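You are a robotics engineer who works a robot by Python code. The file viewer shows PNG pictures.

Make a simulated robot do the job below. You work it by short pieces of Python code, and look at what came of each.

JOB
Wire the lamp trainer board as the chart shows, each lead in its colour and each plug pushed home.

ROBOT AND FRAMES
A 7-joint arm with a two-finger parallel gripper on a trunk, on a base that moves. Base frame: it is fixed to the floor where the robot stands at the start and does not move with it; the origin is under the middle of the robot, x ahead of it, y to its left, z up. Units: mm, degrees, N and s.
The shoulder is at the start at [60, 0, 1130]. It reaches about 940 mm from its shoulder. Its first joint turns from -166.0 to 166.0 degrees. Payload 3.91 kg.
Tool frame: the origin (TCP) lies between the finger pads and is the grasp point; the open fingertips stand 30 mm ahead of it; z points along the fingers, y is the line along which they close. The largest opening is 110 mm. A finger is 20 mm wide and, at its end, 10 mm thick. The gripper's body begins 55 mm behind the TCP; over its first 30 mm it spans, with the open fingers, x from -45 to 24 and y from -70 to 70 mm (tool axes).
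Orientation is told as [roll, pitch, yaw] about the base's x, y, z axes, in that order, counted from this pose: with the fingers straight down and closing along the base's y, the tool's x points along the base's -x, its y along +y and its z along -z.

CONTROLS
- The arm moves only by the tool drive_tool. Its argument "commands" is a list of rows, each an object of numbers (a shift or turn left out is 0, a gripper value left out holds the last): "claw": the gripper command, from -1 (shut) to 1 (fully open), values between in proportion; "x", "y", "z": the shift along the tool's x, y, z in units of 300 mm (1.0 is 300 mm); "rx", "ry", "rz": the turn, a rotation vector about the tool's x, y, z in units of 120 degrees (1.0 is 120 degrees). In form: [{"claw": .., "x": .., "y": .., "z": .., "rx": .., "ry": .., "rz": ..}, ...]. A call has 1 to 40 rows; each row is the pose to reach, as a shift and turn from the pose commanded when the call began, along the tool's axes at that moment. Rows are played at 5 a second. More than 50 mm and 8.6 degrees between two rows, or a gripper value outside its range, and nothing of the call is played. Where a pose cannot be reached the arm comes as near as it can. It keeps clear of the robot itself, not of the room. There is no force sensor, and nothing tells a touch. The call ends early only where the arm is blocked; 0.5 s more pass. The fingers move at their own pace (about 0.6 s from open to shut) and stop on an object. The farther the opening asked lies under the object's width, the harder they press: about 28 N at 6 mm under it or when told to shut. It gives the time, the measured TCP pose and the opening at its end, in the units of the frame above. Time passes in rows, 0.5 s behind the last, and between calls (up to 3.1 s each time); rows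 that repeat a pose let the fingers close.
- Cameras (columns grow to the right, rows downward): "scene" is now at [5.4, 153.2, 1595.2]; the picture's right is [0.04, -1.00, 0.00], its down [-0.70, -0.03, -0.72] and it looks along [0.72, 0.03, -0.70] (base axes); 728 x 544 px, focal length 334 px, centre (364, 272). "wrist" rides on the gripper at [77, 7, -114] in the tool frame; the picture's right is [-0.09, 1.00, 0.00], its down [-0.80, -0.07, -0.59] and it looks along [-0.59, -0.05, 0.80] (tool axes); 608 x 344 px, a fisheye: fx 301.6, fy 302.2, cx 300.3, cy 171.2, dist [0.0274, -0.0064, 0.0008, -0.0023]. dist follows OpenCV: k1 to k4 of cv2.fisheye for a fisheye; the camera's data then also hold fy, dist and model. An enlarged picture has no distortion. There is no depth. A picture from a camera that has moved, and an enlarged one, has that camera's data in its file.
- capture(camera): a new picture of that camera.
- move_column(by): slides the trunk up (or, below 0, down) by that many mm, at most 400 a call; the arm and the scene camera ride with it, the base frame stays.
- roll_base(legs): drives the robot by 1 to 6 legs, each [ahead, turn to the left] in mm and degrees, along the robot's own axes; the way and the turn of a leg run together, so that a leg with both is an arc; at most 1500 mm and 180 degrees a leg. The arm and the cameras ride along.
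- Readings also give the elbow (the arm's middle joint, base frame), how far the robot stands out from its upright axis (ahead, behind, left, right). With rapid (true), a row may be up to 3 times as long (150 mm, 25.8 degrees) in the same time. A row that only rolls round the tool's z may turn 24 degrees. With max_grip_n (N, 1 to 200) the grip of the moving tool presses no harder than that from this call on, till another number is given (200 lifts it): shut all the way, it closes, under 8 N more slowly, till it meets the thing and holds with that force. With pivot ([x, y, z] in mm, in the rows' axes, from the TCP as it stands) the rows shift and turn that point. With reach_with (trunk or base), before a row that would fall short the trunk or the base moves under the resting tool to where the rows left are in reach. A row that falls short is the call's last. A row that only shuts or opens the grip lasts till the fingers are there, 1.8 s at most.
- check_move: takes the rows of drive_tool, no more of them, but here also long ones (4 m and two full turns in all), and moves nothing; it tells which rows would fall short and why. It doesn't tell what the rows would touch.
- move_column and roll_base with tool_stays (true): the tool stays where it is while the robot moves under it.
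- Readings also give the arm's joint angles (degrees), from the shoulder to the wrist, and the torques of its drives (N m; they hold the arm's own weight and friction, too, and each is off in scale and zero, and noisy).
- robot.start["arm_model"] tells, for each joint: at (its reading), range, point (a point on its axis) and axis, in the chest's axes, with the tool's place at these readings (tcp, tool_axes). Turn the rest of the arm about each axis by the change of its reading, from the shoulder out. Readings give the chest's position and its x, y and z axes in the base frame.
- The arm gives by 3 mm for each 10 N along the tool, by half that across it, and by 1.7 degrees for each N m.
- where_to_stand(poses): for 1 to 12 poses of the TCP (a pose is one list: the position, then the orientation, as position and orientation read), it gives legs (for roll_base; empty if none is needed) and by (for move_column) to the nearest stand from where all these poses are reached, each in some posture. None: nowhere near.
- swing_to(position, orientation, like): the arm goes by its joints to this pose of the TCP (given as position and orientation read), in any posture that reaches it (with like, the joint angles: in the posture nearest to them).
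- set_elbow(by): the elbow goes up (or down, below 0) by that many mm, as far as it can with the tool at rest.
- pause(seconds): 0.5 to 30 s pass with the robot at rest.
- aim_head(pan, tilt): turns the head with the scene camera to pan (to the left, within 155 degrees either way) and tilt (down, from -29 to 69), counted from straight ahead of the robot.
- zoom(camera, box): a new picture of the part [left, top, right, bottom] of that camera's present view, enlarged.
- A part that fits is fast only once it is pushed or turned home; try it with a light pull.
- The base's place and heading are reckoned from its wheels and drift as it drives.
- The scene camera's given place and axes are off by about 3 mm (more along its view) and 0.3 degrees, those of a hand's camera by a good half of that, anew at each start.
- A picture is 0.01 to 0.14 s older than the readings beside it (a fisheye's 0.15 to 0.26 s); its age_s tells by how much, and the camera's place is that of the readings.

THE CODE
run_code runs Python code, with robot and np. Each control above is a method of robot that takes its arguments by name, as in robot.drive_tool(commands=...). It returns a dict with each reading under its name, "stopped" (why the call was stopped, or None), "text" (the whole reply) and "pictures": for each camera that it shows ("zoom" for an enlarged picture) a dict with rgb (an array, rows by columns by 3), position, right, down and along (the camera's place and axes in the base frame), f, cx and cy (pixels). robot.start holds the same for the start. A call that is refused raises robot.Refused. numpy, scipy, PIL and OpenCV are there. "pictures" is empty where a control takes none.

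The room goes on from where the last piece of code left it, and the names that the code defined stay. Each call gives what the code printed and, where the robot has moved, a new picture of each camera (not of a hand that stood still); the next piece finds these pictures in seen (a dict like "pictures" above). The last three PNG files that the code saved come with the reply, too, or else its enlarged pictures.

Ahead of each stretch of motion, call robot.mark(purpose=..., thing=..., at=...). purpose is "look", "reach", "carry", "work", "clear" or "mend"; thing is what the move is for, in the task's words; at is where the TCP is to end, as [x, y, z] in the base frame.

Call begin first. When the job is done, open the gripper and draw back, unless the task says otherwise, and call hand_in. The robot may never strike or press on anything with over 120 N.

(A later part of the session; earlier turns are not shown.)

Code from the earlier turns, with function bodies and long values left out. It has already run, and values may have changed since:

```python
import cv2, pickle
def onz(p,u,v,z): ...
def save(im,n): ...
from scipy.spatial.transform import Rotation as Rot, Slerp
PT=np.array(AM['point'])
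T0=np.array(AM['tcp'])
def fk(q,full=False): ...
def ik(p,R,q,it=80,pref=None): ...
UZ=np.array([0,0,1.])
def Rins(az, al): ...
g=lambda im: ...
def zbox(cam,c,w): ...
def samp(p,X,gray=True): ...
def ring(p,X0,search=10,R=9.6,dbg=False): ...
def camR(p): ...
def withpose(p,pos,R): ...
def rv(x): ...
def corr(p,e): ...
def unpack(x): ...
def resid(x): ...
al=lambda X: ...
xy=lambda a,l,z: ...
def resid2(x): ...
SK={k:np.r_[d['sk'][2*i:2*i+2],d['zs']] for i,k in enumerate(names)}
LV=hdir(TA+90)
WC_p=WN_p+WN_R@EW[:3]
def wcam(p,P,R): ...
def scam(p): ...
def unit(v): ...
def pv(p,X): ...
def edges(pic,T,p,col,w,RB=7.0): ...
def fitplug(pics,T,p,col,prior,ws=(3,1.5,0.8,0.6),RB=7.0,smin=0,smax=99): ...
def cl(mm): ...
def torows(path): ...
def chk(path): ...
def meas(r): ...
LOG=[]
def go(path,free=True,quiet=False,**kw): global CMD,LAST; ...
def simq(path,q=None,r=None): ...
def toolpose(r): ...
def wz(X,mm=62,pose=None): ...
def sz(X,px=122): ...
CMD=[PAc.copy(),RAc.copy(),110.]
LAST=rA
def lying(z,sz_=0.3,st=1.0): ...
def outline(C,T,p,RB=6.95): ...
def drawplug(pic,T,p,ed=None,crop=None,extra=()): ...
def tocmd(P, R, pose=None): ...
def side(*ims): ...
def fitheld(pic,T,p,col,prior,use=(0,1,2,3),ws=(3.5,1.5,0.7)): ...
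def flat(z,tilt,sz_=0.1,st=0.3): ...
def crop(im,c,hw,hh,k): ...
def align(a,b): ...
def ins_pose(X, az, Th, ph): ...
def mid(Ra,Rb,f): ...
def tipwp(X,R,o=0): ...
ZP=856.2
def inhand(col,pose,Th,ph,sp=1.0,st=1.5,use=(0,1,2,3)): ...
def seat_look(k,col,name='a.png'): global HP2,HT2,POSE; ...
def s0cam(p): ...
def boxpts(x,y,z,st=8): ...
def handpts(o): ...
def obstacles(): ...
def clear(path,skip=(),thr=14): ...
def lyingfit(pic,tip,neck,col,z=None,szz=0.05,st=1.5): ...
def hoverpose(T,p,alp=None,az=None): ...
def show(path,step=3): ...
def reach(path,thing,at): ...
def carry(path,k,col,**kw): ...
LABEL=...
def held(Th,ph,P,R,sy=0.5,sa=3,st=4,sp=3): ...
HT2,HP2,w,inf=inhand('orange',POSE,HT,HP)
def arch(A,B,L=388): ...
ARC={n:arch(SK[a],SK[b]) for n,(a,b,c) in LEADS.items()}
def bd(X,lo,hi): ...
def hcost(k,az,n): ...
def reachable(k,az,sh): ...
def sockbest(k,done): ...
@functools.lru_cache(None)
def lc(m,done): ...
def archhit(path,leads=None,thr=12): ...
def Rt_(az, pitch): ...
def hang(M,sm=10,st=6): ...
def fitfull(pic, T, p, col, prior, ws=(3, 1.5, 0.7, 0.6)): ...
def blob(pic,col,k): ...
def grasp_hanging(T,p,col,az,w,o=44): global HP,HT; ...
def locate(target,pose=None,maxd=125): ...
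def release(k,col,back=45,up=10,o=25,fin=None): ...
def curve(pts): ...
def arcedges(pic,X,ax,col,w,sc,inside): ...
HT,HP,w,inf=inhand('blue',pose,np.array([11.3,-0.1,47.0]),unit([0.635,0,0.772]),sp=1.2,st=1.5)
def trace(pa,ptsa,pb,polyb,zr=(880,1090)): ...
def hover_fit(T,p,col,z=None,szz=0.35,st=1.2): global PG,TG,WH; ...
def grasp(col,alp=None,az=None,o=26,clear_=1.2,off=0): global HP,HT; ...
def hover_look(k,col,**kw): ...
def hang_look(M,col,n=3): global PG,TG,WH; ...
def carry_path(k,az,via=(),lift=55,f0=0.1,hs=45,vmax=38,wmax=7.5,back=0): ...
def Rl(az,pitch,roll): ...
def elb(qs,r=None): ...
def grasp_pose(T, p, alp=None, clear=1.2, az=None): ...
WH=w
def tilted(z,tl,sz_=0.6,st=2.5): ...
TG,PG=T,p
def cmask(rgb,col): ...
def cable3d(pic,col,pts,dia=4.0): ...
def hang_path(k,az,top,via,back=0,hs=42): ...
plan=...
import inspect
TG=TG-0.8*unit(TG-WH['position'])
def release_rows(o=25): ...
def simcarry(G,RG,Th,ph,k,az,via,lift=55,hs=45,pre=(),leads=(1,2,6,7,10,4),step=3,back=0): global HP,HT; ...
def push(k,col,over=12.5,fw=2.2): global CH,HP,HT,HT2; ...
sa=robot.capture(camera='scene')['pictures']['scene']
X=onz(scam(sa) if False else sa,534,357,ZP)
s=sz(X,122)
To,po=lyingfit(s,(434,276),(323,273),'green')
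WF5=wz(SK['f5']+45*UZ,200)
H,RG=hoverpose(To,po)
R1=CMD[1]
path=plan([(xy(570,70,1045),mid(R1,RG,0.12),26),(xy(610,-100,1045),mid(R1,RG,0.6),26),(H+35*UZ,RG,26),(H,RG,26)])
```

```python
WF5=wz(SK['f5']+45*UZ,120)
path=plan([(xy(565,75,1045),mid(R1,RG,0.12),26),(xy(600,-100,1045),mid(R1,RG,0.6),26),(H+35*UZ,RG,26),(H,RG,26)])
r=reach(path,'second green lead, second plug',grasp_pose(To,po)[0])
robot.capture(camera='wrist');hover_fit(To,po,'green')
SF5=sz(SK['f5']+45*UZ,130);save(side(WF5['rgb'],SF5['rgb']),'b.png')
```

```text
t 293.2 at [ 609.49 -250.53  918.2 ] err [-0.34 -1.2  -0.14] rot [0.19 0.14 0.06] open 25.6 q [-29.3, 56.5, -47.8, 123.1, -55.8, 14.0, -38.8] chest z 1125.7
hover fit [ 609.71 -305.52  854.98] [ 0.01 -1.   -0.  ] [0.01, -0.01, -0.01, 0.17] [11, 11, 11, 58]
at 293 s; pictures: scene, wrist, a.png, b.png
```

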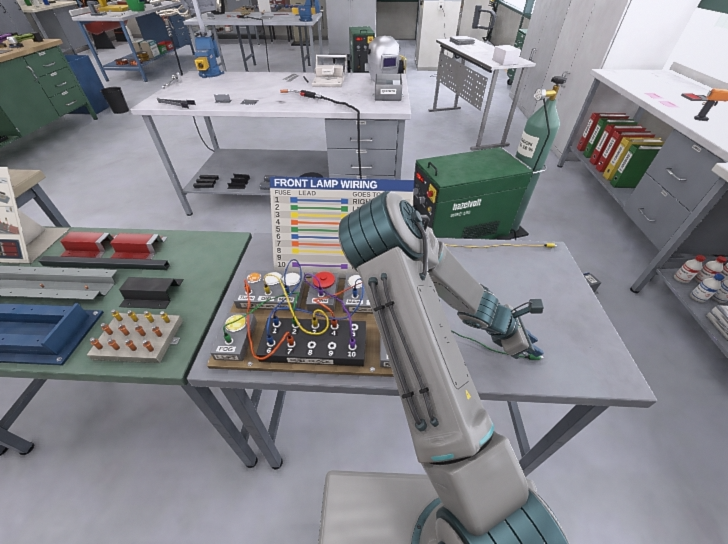

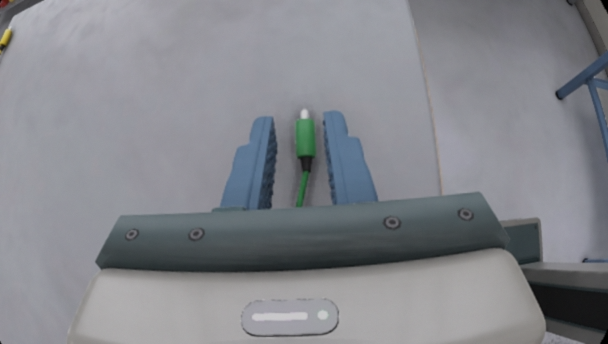

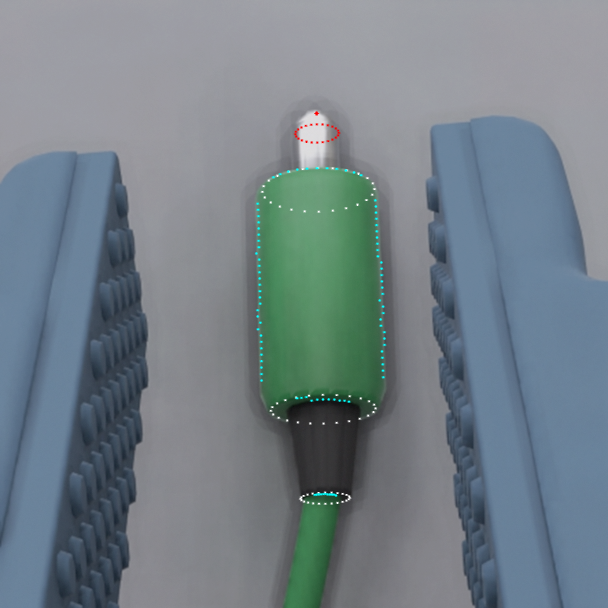

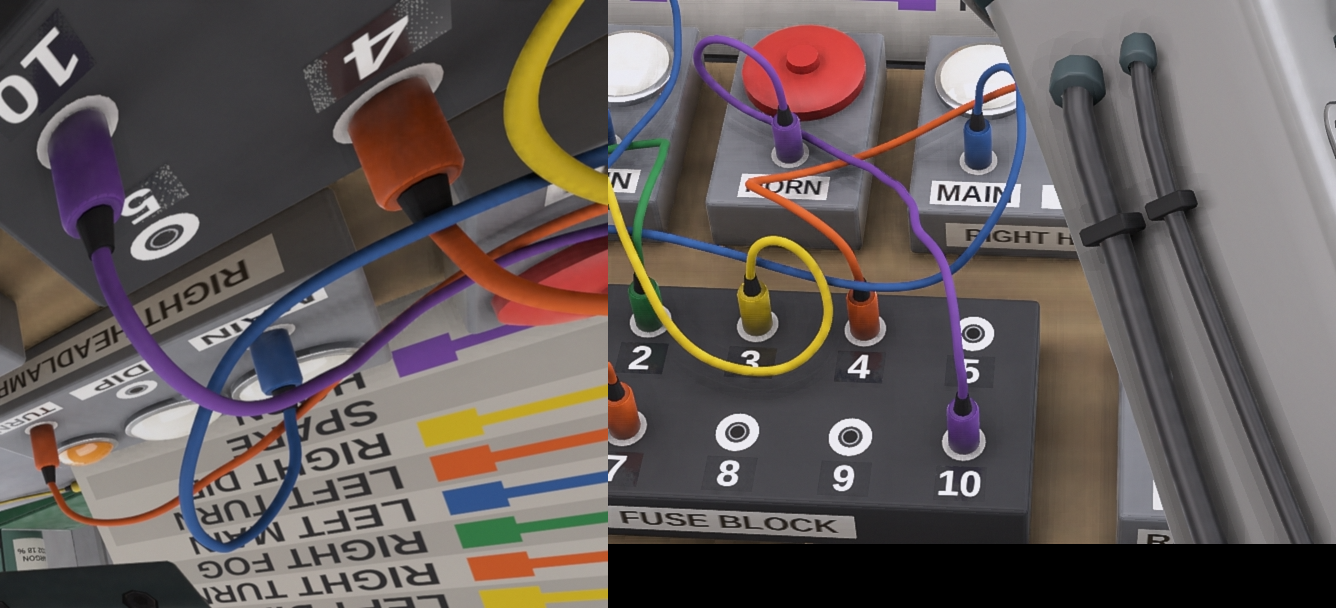

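```python
pa=[(101,255),(110,295),(135,340),(170,375),(215,402),(260,408),(300,392),(345,365),(390,335),(440,298),(490,270),(540,248),(600,235)]
pb=[(355,397),(353,365),(348,325),(342,285),(330,250),(308,222),(303,200),(285,180),(255,162),(220,147),(190,130),(150,112),(110,90),(90,60),(100,40)]
PU=trace(WF5,pa,SF5,pb);print(PU if PU is None else np.round(PU,0))
ba_=[(605,158),(540,180),(470,208),(400,237),(330,275),(270,320),(230,360),(200,420),(187,480),(195,530),(225,547),(265,520),(290,470),(290,420)]
bb=[(10,230),(60,238),(110,255),(170,270),(230,281),(290,286),(335,277),(365,255),(390,215),(408,165),(413,115),(405,80),(390,68),(373,80),(370,110)]
BL=trace(WF5,ba_,SF5,bb);print(BL if BL is None else np.round(BL,0))
print(al(WF5['position']))
```

```text
(101, 255) [588. 174. 938.] 1.1
(110, 295) [589. 173. 948.] 1.2
(135, 340) [596. 174. 958.] 1.7
(170, 375) [604. 177. 966.] 1.1
(215, 402) [621. 181. 970.] 1.2
(260, 408) [636. 186. 970.] 1.7
(300, 392) [651. 193. 964.] 1.3
(345, 365) [676. 202. 952.] 1.2
(390, 335) [703. 212. 938.] 0.3
(440, 298) [723. 225. 924.] 2.3
(490, 270) [740. 238. 914.] 0.4
(540, 248) [752. 250. 908.] 1.9
(600, 235) [755. 261. 910.] 1.3
[[588. 174. 938.]
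 [589. 173. 948.]
 [596. 174. 958.]
 [604. 177. 966.]
 [621. 181. 970.]
 [636. 186. 970.]
 [651. 193. 964.]
 [676. 202. 952.]
 [703. 212. 938.]
 [723. 225. 924.]
 [740. 238. 914.]
 [752. 250. 908.]
 [755. 261. 910.]]
(605, 158) [648. 245. 938.] 1.9
(540, 180) [649. 238. 936.] 1.0
(470, 208) [648. 229. 936.] 0.9
(400, 237) [647. 218. 936.] 1.8
(330, 275) [646. 205. 938.] 1.2
(270, 320) [644. 192. 944.] 1.4
(230, 360) [778. 160. 894.] 0.5
(200, 420) [654. 170. 962.] 0.4
(187, 480) [643. 165. 982.] 0.6
(195, 530) [ 610.  173. 1002.] 1.1
(225, 547) [703. 156. 996.] 1.1
(265, 520) [735. 164. 984.] 0.1
(290, 470) [754. 173. 962.] 0.9
(290, 420) [613. 194. 982.] 1.1
[[ 648.  245.  938.]
 [ 649.  238.  936.]
 [ 648.  229.  936.]
 [ 647.  218.  936.]
 [ 646.  205.  938.]
 [ 644.  192.  944.]
 [ 778.  160.  894.]
 [ 654.  170.  962.]
 [ 643.  165.  982.]
 [ 610.  173. 1002.]
 [ 703.  156.  996.]
 [ 735.  164.  984.]
 [ 754.  173.  962.]
 [ 613.  194.  982.]]
[ 474.55  209.29 1022.89]
at 293 s; pictures: none, as the robot has not moved
```

```python
def dens(P,n=60):
    P=np.array([xy(*p) for p in P]);d=np.r_[0,np.cumsum(np.linalg.norm(np.diff(P,axis=0),axis=1))];t=np.linspace(0,d[-1],n);return np.stack([np.interp(t,d,P[:,i]) for i in range(3)],1)
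ARC[10]=dens(list(PU)+[(770,290,930),(765,295,970),(756,278,945)])
ARC[1]=dens([(650,375,935),(655,355,962),(655,300,945),(648,245,938),(647,218,936),(644,192,944),(648,178,953),(655,168,965),(675,158,985),(703,156,996),(735,164,984),(754,173,962),(756,180,935)])
grasp('green')
az=83
path=carry_path('f5',az,via=[(xy(650,-150,985),0.6),(xy(668,10,985),0.97),(xy(658,105,945),1.0)],lift=55,hs=15,back=20)
clear(path);archhit(path,[1,10]);show(path)
```

```text
t 294.7 at [ 609.05 -261.98  876.8 ] err [-0.31 -0.64  0.49] rot [ 0.04 -0.29  0.11] open 12.8 q [-27.5, 63.8, -46.7, 120.2, -53.9, 11.7, -34.7] chest z 1125.7
in hand [11.39 -0.11 46.73] [0.63 0.   0.78] moved [-0.21 -0.01 -0.12] [0.01, -0.4, 0.09, -0.01] [11, 11, 11, 26]
close: {('fing', 'table'): (12.8, 0)}
arches: {(1, 'fing'): (19, 20)} of 21
21 rows: every row is in reach
[[ -10.   40.  -31.  121.  -55.   22.  -50.    0.]
 [  17.   25.   -1.  116.  -27.   36.  -83.    0.]
 [  28.   24.   14.  111.   -1.   44. -100.    0.]
 [  35.   29.   25.  111.   21.   46. -111.    0.]
 [  33.   34.   32.  116.   35.   38. -116.    0.]
 [  28.   41.   38.  120.   39.   24. -117.    0.]
 [  26.   43.   40.  120.   37.   20. -113.    0.]]
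at 295 s; pictures: scene, wrist, a.png
```

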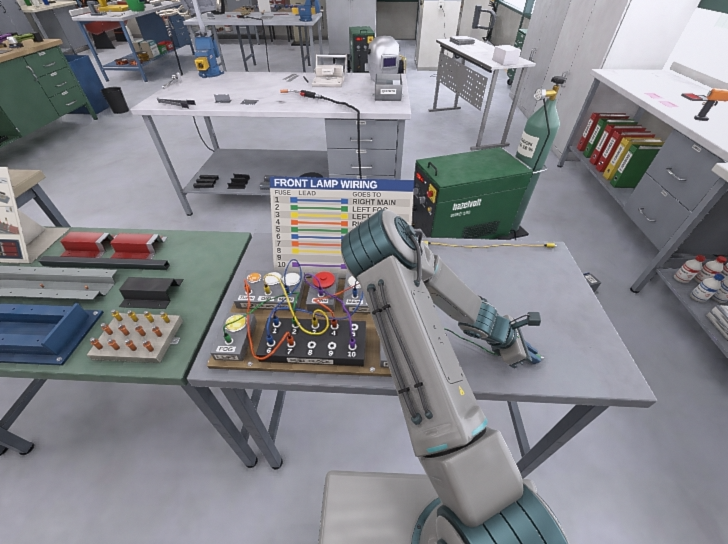

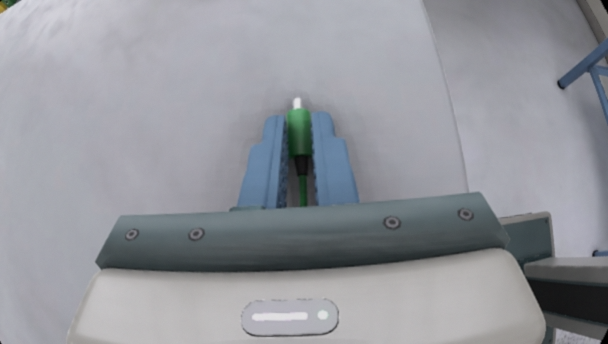

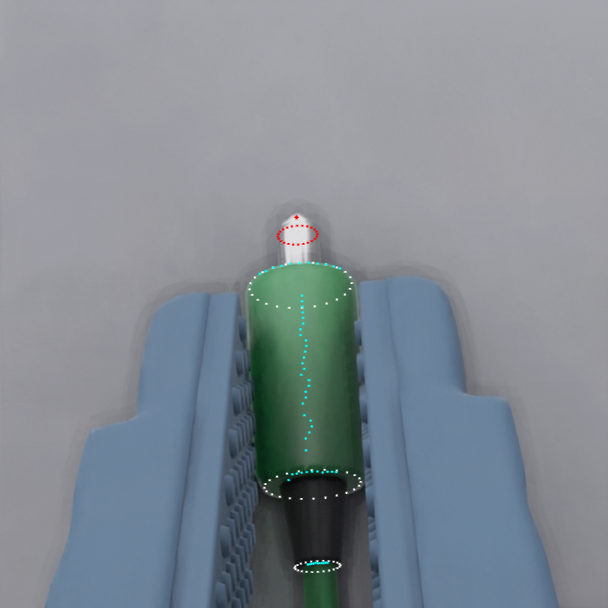

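```python
carry(path,'f5','green')
```

```text
t 299.4 at [645.93 152.96 948.6 ] err [ 0.71 -0.7  -2.02] rot [-0.17 -0.13  0.07] open 12.8 q [22.3, 41.4, 35.0, 119.4, 45.0, 22.3, -120.4] chest z 1125.0
rings [('f5', 9.5, 60), ('f9', 9.52, 34), ('f8', 9.5, 60), ('rdip', 9.49, 60)] fix [2.54 1.04 0.19] [-0.19  0.15 -0.02] rms 0.51
in hand [11.47 -0.09 46.76] [ 0.64 -0.    0.77] moved [0.08 0.02 0.03] [-0.01, 0.07, -0.06, -0.09] [11, 11, 11, 6]
tip - socket [ 0.89 -0.78  6.26] tilt [-0.09 -1.02]
at 299 s; pictures: scene, wrist, a.png
```

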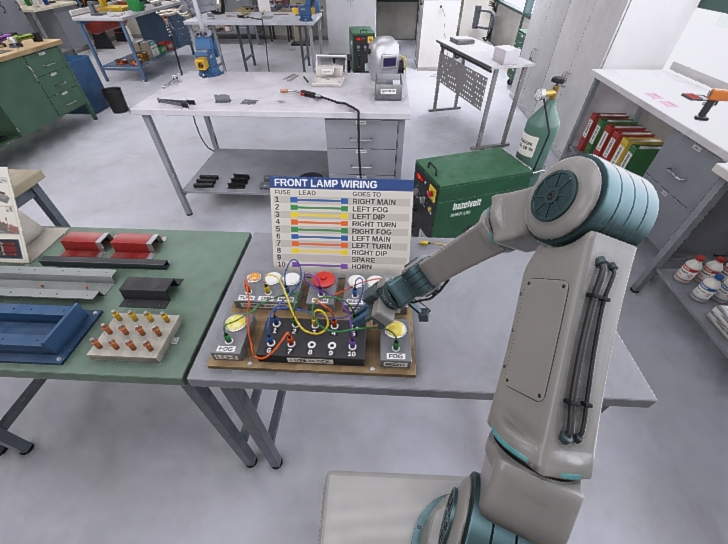

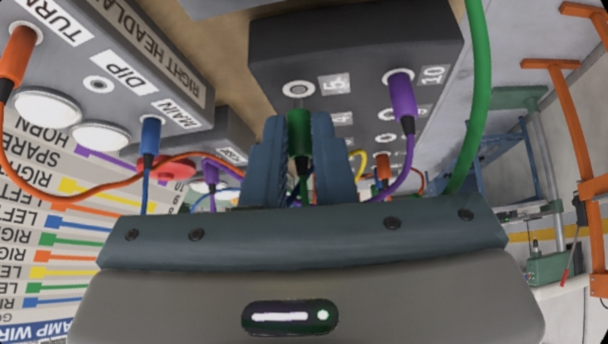

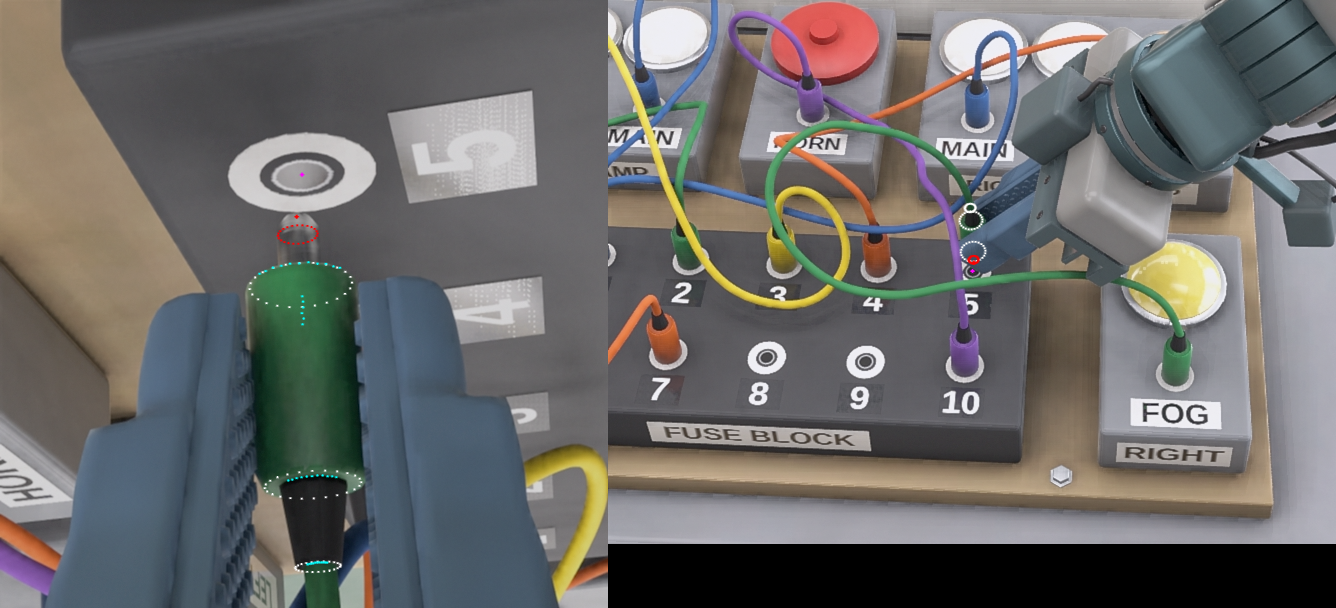

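```python
push('f5','green')
```

```text
t 301.0 at [644.79 154.86 933.  ] err [-0.11 -2.06 11.53] rot [ 1.05 -0.38  0.02] open 12.8 q [23.9, 45.4, 36.8, 119.1, 45.3, 19.7, -123.1] chest z 1124.8
rings [('f8', 9.62, 60), ('rdip', 9.6, 60)] fix [ 2.63 -0.46 -1.28] [-0.01 -0.39  0.1 ] rms 0.7
in hand [11.35 -0.14 46.98] [0.64 0.   0.77] moved [-0.35 -0.08  0.77] [0.01, 0.07, -0.07, 0.1] [11, 11, 11, 29]
front face - socket [ 0.4   0.87 -0.87] tilt [0.69 0.08] torques [-1.25, -4.41, -2.8, 0.47, -0.6, -3.48, -0.25]
at 301 s; pictures: scene, wrist, a.png
```

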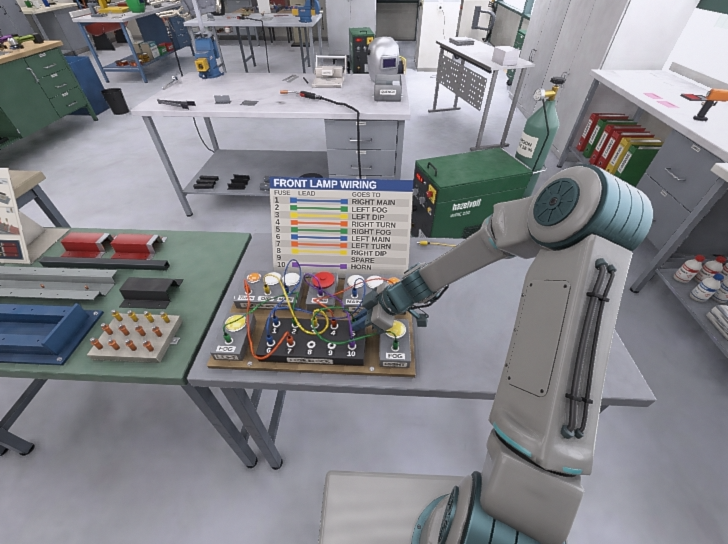

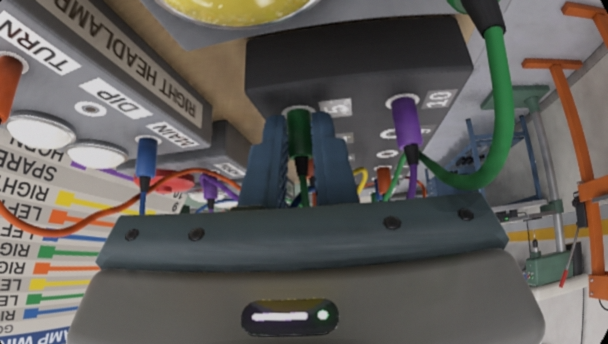

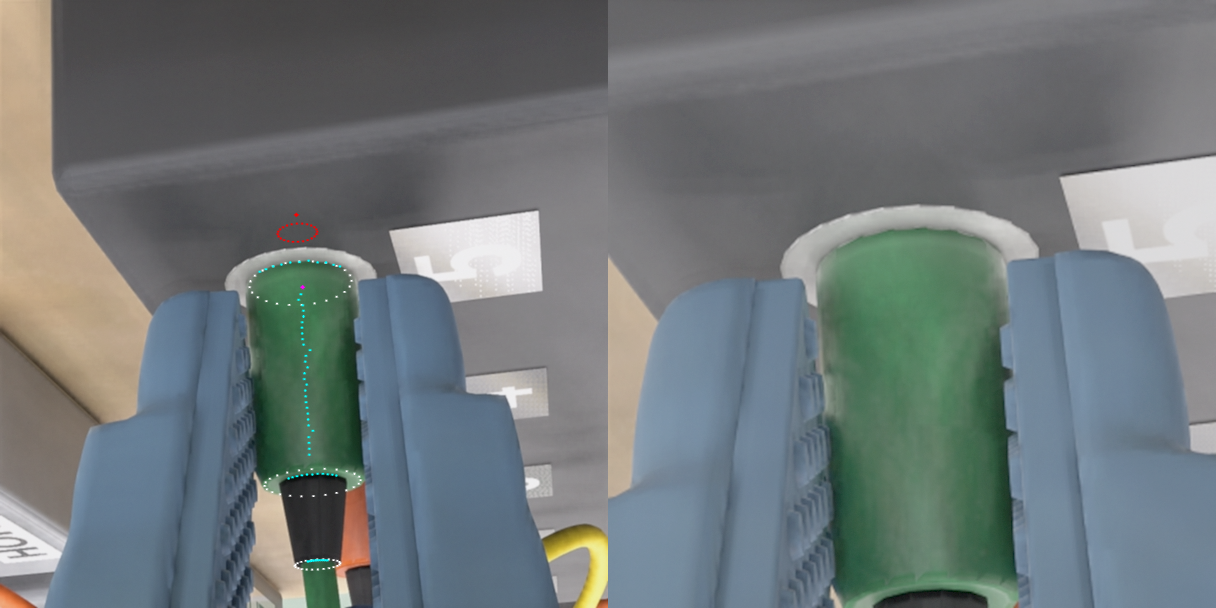

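```python
def rim(k,col,pose=None,half=26):
    P,R=pose or toolpose(LAST);w=wz(SK[k],half,(P,R));return w
w3=rim('f5','green');w4=rim('f10','purple')
for w_,k in((w3,'f5'),(w4,'f10')):print(k,w_['f']/((SK[k]-w_['position'])@w_['along']),np.degrees(np.arcsin(unit(w_['position']-SK[k])[2])))
up=lambda w:cv2.resize(w['rgb'][170:370,154:454],None,fx=2.4,fy=2.4,interpolation=cv2.INTER_CUBIC)
save(side(up(w3),up(w4)),'b.png')
```

```text
f5 13.605156021632885 24.764689505310702
f10 14.466979633955663 24.757945624618255
at 301 s; pictures: b.png
```

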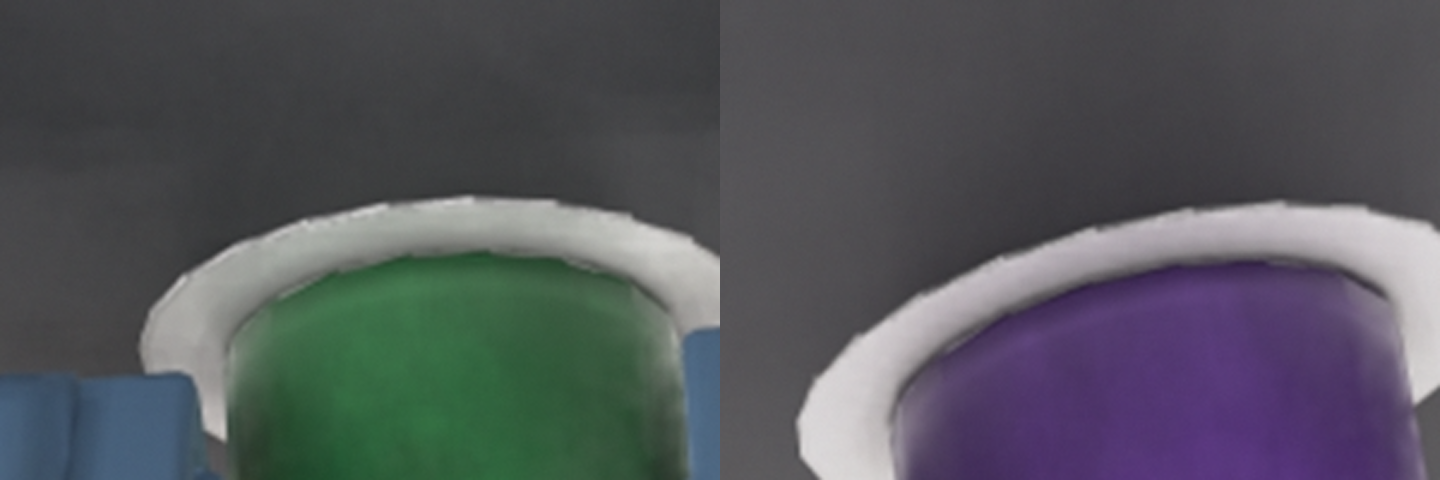

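```python
release('f5','green',back=55,up=10)
WRD=wz(SK['rdip']+40*UZ,130)
s=sz(xy(1050,-250,ZP),260);save(s['rgb'],'b.png')
s3=sz(xy(680,200,930),190);save(side(WRD['rgb'],s3['rgb']),'c.png')
```

```text
t 303.1 at [641.03 123.51 985.  ] err [ 0.41  1.86 -1.36] rot [-0.09  0.14  0.14] open 24.7 q [26.2, 35.2, 34.5, 120.6, 42.4, 28.9, -117.8] chest z 1125.0
rings [('f8', 9.55, 60), ('rdip', 9.46, 60)] fix [ 2.8  -0.11 -0.45] [-0.16 -0.02 -0.04] rms 0.47
seated: face - socket [ 0.24  0.07 -0.15] tilt [0.01 0.05] [0.02, 0.05, -0.04, 0.03]
at 303 s; pictures: scene, wrist, a.png, b.png, c.png
```

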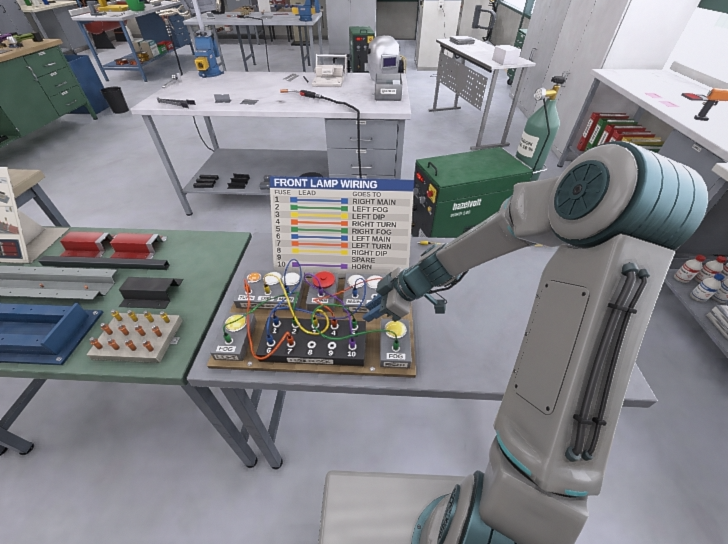

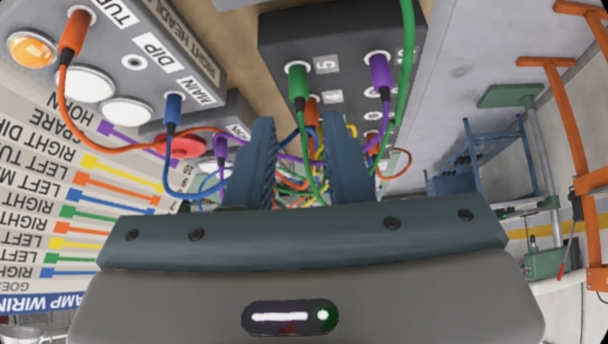

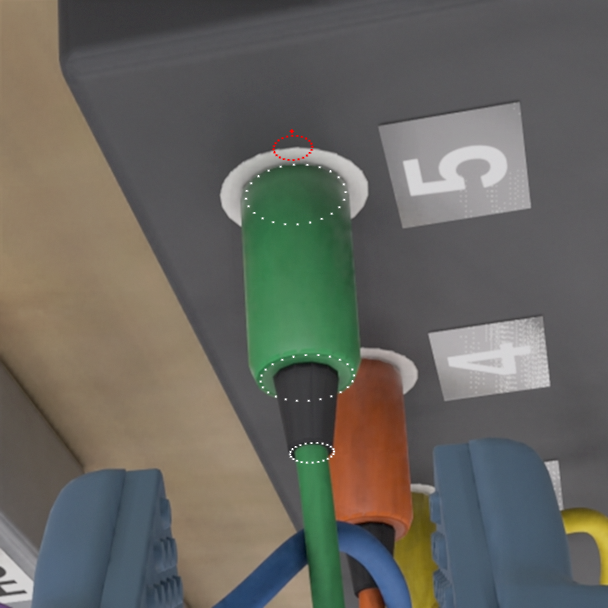

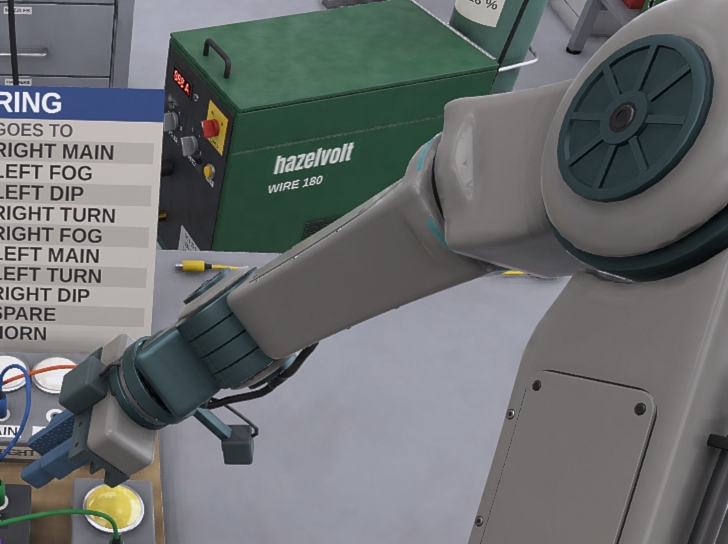

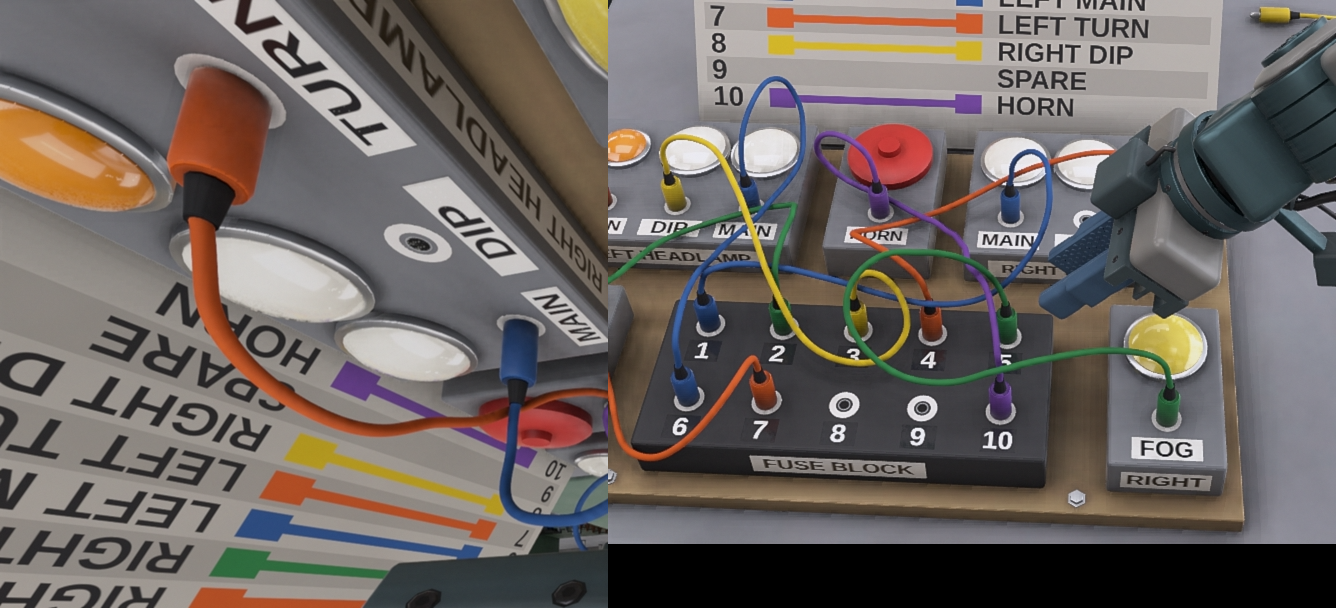

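```python
X=onz(s,192,266,ZP);sY=sz(X,122);save(sY['rgb'],'a.png');print(al(X))
print(np.round(PT,0),np.round(T0,0));print([round(float(np.linalg.norm(np.array(PT[i+1])-PT[i])),1) for i in range(6)],np.linalg.norm(T0-np.array(PT[5])))
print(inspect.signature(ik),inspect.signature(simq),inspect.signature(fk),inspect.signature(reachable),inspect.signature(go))
import dis
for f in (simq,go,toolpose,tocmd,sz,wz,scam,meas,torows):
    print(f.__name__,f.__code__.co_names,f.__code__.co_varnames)
```

```text
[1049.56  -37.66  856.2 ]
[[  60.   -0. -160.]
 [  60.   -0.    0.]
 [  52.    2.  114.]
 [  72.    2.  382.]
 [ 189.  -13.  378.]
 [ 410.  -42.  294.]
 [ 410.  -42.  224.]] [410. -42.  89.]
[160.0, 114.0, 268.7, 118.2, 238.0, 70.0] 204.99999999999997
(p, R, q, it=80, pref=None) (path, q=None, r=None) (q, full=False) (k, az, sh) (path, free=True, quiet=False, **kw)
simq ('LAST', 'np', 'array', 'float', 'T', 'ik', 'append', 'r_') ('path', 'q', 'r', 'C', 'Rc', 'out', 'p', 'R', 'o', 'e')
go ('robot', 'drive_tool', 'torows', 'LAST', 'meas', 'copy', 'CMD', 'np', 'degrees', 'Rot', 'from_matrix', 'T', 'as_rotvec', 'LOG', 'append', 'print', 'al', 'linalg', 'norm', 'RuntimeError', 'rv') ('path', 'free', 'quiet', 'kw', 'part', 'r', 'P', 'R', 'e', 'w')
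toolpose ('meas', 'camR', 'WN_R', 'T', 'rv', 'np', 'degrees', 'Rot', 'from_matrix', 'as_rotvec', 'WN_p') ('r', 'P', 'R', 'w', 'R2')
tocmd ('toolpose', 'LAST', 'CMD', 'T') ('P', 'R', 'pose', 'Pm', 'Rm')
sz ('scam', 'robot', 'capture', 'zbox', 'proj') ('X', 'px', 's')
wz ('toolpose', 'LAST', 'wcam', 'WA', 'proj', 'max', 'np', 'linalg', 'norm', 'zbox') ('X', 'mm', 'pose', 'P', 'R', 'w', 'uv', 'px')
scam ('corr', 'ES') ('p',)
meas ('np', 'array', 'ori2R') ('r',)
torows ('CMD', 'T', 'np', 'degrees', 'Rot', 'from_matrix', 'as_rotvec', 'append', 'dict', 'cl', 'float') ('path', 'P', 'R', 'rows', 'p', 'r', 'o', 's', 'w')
at 303 s; pictures: a.png
```

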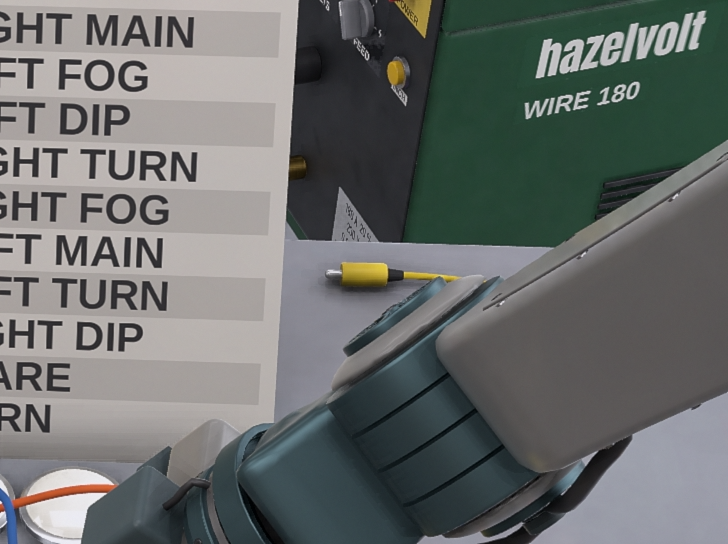

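```python
To,po=lyingfit(sY,(326,273),(404,276),'yellow');save(drawplug(sY,To,po),'a.png')
H,RG=hoverpose(To,po);G,_=grasp_pose(To,po);R1=CMD[1];print(al(H),al(G),np.degrees(np.arctan2(al(po)[1],al(po)[0])))
print(np.degrees(Rot.from_matrix(RG@R1.T).magnitude()), Rot.from_matrix(R1.T@RG).as_rotvec(degrees=True),LAST["joints allow a turn about the tool's z of"])
hb=np.array(LAST['chest axes'][0]);hb[2]=0;hb=unit(hb);DB=168;print(al(hb),al(np.array(LAST['chest position'])))
A=H-DB*hb+35*UZ-10*LV
def midl(Ra,Rb,f,long=False):
    v=Rot.from_matrix(Ra.T@Rb).as_rotvec();n=np.linalg.norm(v)
    if long:v=v*(1-2*np.pi/n)
    return Ra@Rot.from_rotvec(v*f).as_matrix()
for lg in (False,True):
    path=plan([(xy(650,70,1040),midl(R1,RG,0.1,lg),26),(xy(720,-30,1050),midl(R1,RG,0.45,lg),26),(xy(820,-85,1005),midl(R1,RG,0.8,lg),26),(A,RG,26)])
    print(lg);clear(path);show(path)
```

```text
plug [1047.63  -16.69  856.65] [-0.06  1.    0.02] 87 48 0.081
[1050.93  -70.66  918.33] [1050.27  -59.96  877.33] 93.49102195864515
172.56145482240336 [-16.84  11.01 171.38] [310.0, -150.0]
[1.   0.01 0.  ] [ 138.92  -26.7  1125.  ]
False
close: {}
25 rows: every row is in reach
[[  26.   33.   33.  120.   42.   32. -115.    0.]
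 [  23.   27.   20.  115.   40.   48.  -95.    0.]
 [  19.   30.   10.  107.   39.   58.  -73.    0.]
 [  17.   35.    4.   97.   38.   67.  -50.    0.]
 [  18.   42.    1.   85.   39.   75.  -27.    0.]
 [  19.   51.    1.   72.   39.   81.   -3.    0.]
 [  20.   61.    3.   58.   39.   86.   23.    0.]
 [  20.   72.    5.   41.   40.   89.   50.    0.]
 [  20.   80.    7.   28.   39.   92.   65.    0.]]
True
close: {}
27 rows: would fall short: row 17, 18, 19, 20, 21, 22, 23, 24, 25 (row 17: joint 7 at its end (1 is at the shoulder); short by 4.0 mm and 2.0 degrees; another posture of the arm reaches the last pose; with reach_with the robot looks for a place from which the rows are in reach)
[[  37.   30.   39.  119.   37.   36. -129.    0.]
 [  51.   37.   52.  116.   23.   37. -144.    0.]
 [  63.   53.   69.  109.   -5.   41. -147.    0.]
 [  66.   72.   83.  101.  -31.   52. -152.    0.]
 [  63.   87.   94.   91.  -45.   66. -170.    0.]
 [  47.  114.  132.   78.  -79.   98. -172.   50.]
 [  40.  113.  138.   63.  -84.  103. -172.  161.]
 [  33.  108.  137.   44.  -85.  103. -172.  279.]
 [  28.  103.  134.   29.  -85.  103. -172.  345.]]
at 303 s; pictures: scene, wrist, a.png
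```

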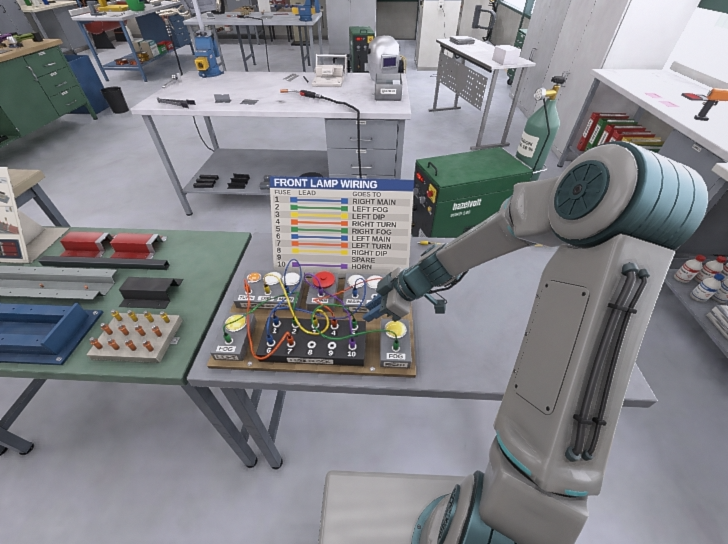

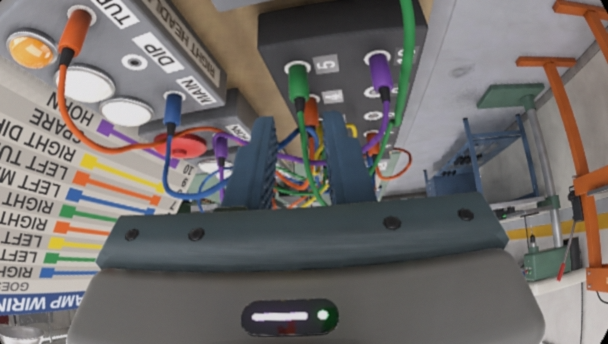

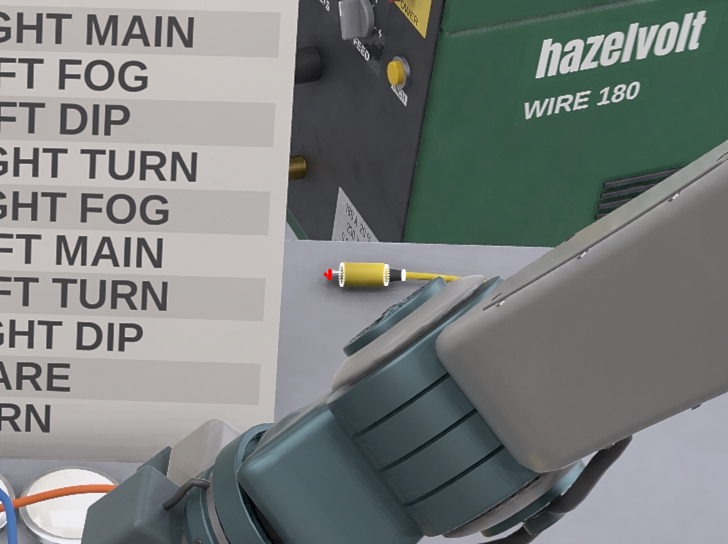

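```python
print(robot.start['stands out'])
for DB in (155,165,175):
    sh=lambda pth:[(P-DB*hb,R,o) for P,R,o in pth]
    A=H-DB*hb+35*UZ-10*LV
    path=plan([(xy(650,70,1040),mid(R1,RG,0.1),26),(xy(720,-30,1050),mid(R1,RG,0.45),26),(xy(820,-85,1005),mid(R1,RG,0.8),26),(A,RG,26)])
    p2=plan([(H,RG,26),(G,RG,26)],start=(A+DB*hb,RG,26))
    print(DB,chk(path+sh(p2)));print(simq(path+sh(p2))[-1].round(0))
DB=168;Th,ph=RG.T@(To-G),RG.T@po
keep=(list(CMD),HT,HP);CMD[0],CMD[1],CMD[2]=G,RG,0;HT,HP=Th,ph
PP={}
for az in (-25,-10,10,30):
    p_=carry_path('rdip',az,via=[(xy(900,-60,990),0.35),(xy(760,20,1030),0.8)],lift=55,hs=45,back=25);Pe,Re=ins_pose(SK['rdip']-9.5*UZ,az,HT,HP);PP[az]=p_+[(Pe,Re,0)]
CMD[0],CMD[1],CMD[2]=keep[0];HT,HP=keep[1],keep[2]
for az,p_ in PP.items():
    print(az);clear(p_,skip=('table','lamps'));archhit(p_,[1,10]);print(simq(path+sh(p2)+sh(p_))[len(path)+len(p2):][::-1][::4][::-1].round(0))
```

```text
[455.0, 250.0, 258.0, 258.0]
32 rows: would fall short: row 25, 26, 27, 28, 29, 30, 31, 32 (row 25: the arm is stretched; short by 5.0 mm and 1.0 degrees; the last pose is in reach with the trunk moved by -50.0 mm; with reach_with the robot looks for a place from which the rows are in reach)
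155 would fall short: row 25, 26, 27, 28, 29, 30, 31, 32 (row 25: the arm is stretched; short by 5.0 mm and 1.0 degrees; the last pose is in reach with the trunk moved by -50.0 mm; with reach_with the robot looks for a place from which the rows are in reach)
[17. 91.  6. 16. 41. 92. 65.  8.]
31 rows: every row is in reach
165 every row is in reach
[18. 89.  8. 21. 38. 89. 64.  0.]
31 rows: every row is in reach
175 every row is in reach
[19. 84.  9. 33. 38. 85. 60.  0.]
-25
close: {('cam', 'plug f10'): (12.5, 23)}
arches: {(1, 'fing'): (18, 23), (1, 'body'): (19, 23), (10, 'cam'): (20, 23)} of 24
[[  17.   62.    5.   55.   30.   75.   51.    0.]
 [  18.   34.    3.   96.   24.   55.   34.    0.]
 [   3.   10.   -1.  126.    5.   29.   40.    0.]
 [ -24.    4.    2.  141.  -61.   26.  114.    0.]
 [ -41.   25.    2.  140.  -94.   39.  158.    0.]
 [ -31.   33.   10.  139. -104.   43.  165.    0.]]
-10
close: {('cam', 'plug f10'): (12.3, 23)}
arches: {(1, 'fing'): (18, 22), (1, 'body'): (20, 23), (10, 'cam'): (20, 23), (10, 'body'): (23, 23)} of 24
[[  17.   63.    6.   54.   31.   76.   48.    0.]
 [  20.   34.    5.   96.   25.   55.   26.    0.]
 [  11.   11.    4.  126.   16.   29.   19.    0.]
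 [ -12.    1.    7.  144.  -66.   15.  102.    0.]
 [ -20.   24.   20.  147. -116.   42.  160.    1.]
 [  -2.   37.   37.  144. -122.   55.  158.    0.]]
10
close: {('cam', 'plug rfog'): (13.9, 23)}
arches: {(1, 'body'): (20, 23)} of 24
[[ 18.  64.   7.  54.  31.  77.  44.   0.]
 [ 23.  35.   7.  96.  27.  56.  16.   0.]
 [ 21.  13.  10. 124.  28.  33.  -6.   0.]
 [  8.  -1.  14. 145.  48.   6. -35.   0.]
 [ -7.  21.  23. 147.  31. -38. -16.  78.]
 [-12.  31.  15. 147.  24. -43. -11.  30.]]
30
close: {('cam', 'plug rfog'): (13.7, 24), ('fing', 'domes'): (13.1, 24)}
arches: {(1, 'body'): (22, 24)} of 25
[[  18.   85.    9.   28.   37.   87.   60.    0.]
 [  20.   59.    8.   62.   31.   74.   33.    0.]
 [  26.   34.   10.   99.   29.   56.    2.    0.]
 [  27.   15.   14.  123.   36.   38.  -28.    0.]
 [  22.    2.   18.  143.   68.   21.  -77.    0.]
 [ -40.   22.  -27.  147.  152.   38. -162.   83.]
 [ -65.   48.  -55.  147.  141.   58. -135.   31.]]
at 303 s; pictures: scene, wrist
```

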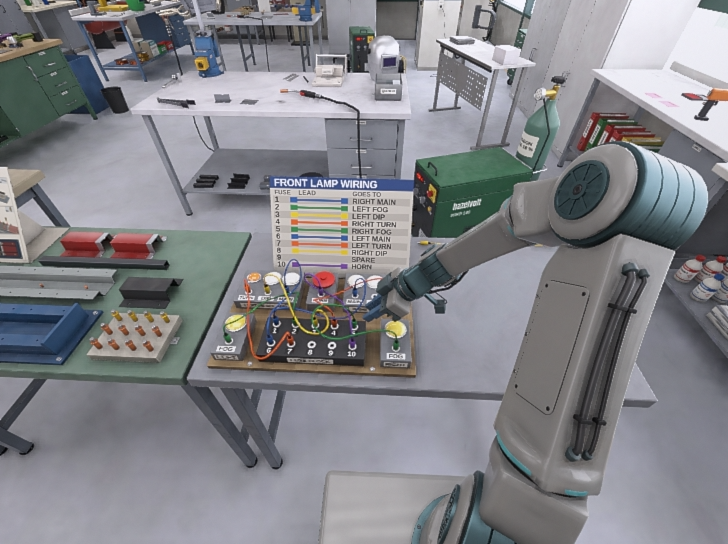

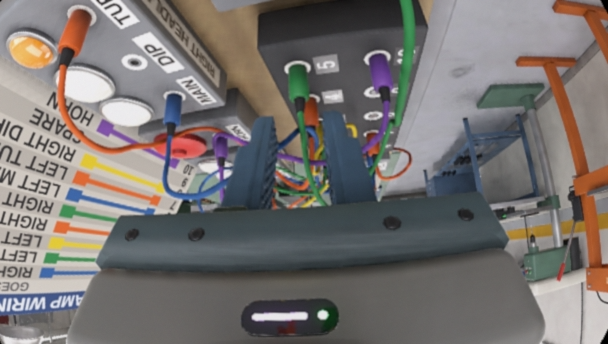

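```python
def roll(d):
    global LAST
    P0,R0=meas(LAST);h0=LAST['robot x, y, heading'][2]
    r=robot.roll_base(legs=[[d,0]]);P1,R1_=meas(r);dh=r['robot x, y, heading'][2]-h0
    CMD[0]=CMD[0]+(P1-P0);CMD[1]=rv(UZ*dh)@CMD[1];LAST=r
    print('stopped',r['stopped'],'base',al(np.r_[r['robot x, y, heading'][:2],0]),r['robot x, y, heading'][2],'tcp',al(P1),'cmd',al(CMD[0]),list(r['pictures']))
    return r
print(np.degrees(Rot.from_matrix(rv(UZ*1.0)).magnitude()))
DB=170;A=H-DB*hb+35*UZ-10*LV
path=plan([(xy(648,70,1040),mid(R1,RG,0.1),26),(xy(720,-35,1050),mid(R1,RG,0.45),26),(xy(820,-85,1005),mid(R1,RG,0.8),26),(A,RG,26)])
r=reach(path,'second yellow lead, first plug',G)
r=roll(DB)
```

```text
1.0
t 308.5 at [880.18 -83.58 952.4 ] err [-0.77 -0.64 -0.93] rot [ 0.3  -0.05 -0.17] open 24.7 q [17.2, 78.5, -3.6, 30.6, 49.4, 93.4, 61.6] chest z 1125.1
stopped None base [305.99 -22.49   0.  ] 23.8 tcp [1047.26  -81.88  954.  ] cmd [1047.8   -81.43  954.65] []
at 310 s; pictures: scene, wrist
```

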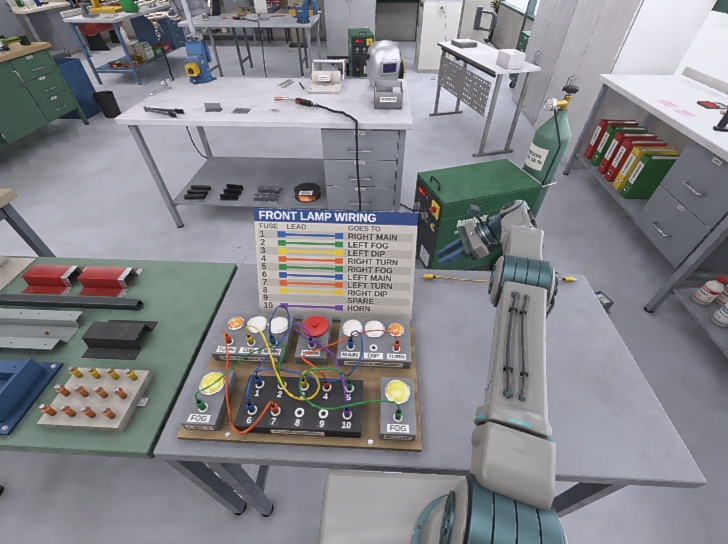

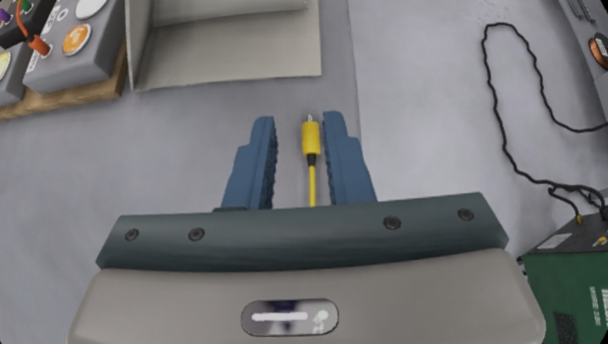

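```python
c_=robot.capture(camera='wrist');print([k for k in c_.keys()])
LAST=dict(LAST);LAST['pictures']=c_['pictures']
print(al(toolpose(LAST)[0]),al(meas(LAST)[0]))
for k in ('f8','f9','rdip'):
    s2=sz(SK[k],50);o=ring(s2,SK[k],10);print(k,al(onz(s2,*o['uv'],SK[k][2])-SK[k]),round(o['r'],2),o['n'])
S4_=sz(xy(680,200,930),200);S3_=s3
sY=sz(To-22*po,122);T2,p2,inf=fitplug([sY],To,po,'yellow',lying(ZP,0.05,1.5),ws=(6,3,1.5,0.8,0.6));print('scene',al(T2),al(p2))
hover_fit(T2,p2,'yellow')
save(side(S3_['rgb'],S4_['rgb']),'b.png')
```

```text
['stopped', 'text', 'taken', 'pictures']
[1046.91  -82.47  953.79] [1047.26  -81.88  954.  ]
f8 [1.68 0.18 0.  ] 9.48 60
f9 [1.68 0.2  0.  ] 9.47 60
rdip [1.63 0.25 0.  ] 9.45 60
scene [1051.77  -17.16  855.7 ] [ 0.01  1.   -0.02]
hover fit [1048.89  -14.55  855.93] [-0.02  1.   -0.  ] [-0.02, 0.02, -0.02, -0.02] [11, 11, 11, 58]
at 310 s; pictures: a.png, b.png
```

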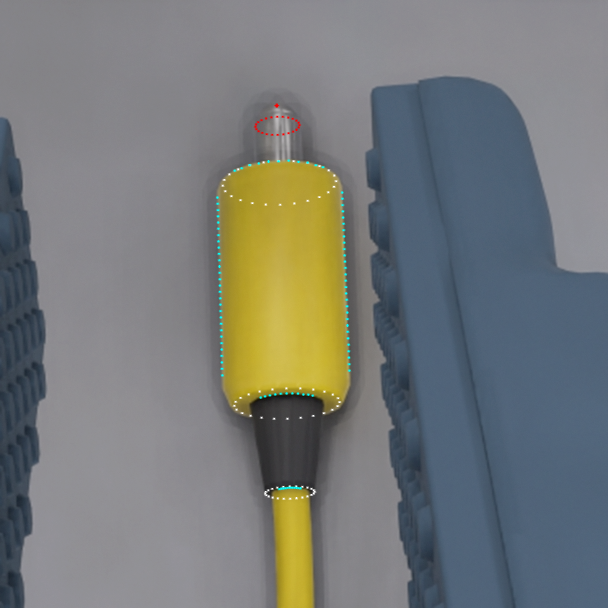

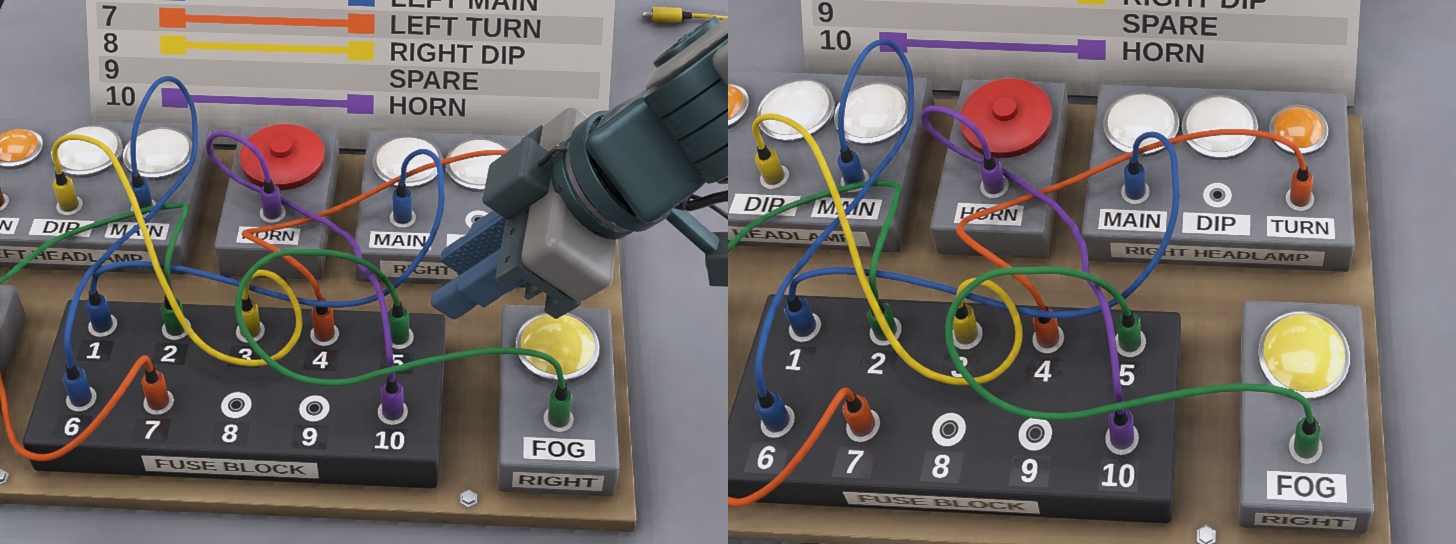

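```python
T3,p3,inf=fitfull(WH,TG,PG,'yellow',lying(ZP-0.4,4,1.2),ws=(1.5,0.7,0.6));print(al(T3),al(p3),inf['res'])
G,RG=grasp_pose(TG,PG);Gc,RGc=tocmd(G,RG);print(al(G),al(Gc))
pp=plan([(Gc+25*UZ-4*RG[:,2],RGc,26),(Gc+6*UZ,RGc,26),(Gc,RGc,26)],vmax=30,vend=6,soft=False);show(pp,1)
```

```text
[1048.89  -14.7   856.16] [-0.02  1.   -0.01] [-0.02, 0.02, -0.02, -0.01]
[1049.94  -57.89  877.08] [1050.83  -56.85  877.95]
6 rows: every row is in reach
[[17. 79. -1. 30. 47. 92. 62.  0.]
 [17. 80.  1. 32. 46. 89. 62.  0.]
 [17. 81.  2. 33. 45. 87. 62.  0.]
 [17. 82.  3. 32. 44. 86. 61.  0.]
 [17. 84.  4. 31. 43. 85. 61.  0.]
 [17. 85.  5. 30. 42. 85. 61.  0.]]
at 310 s; pictures: scene, wrist
```

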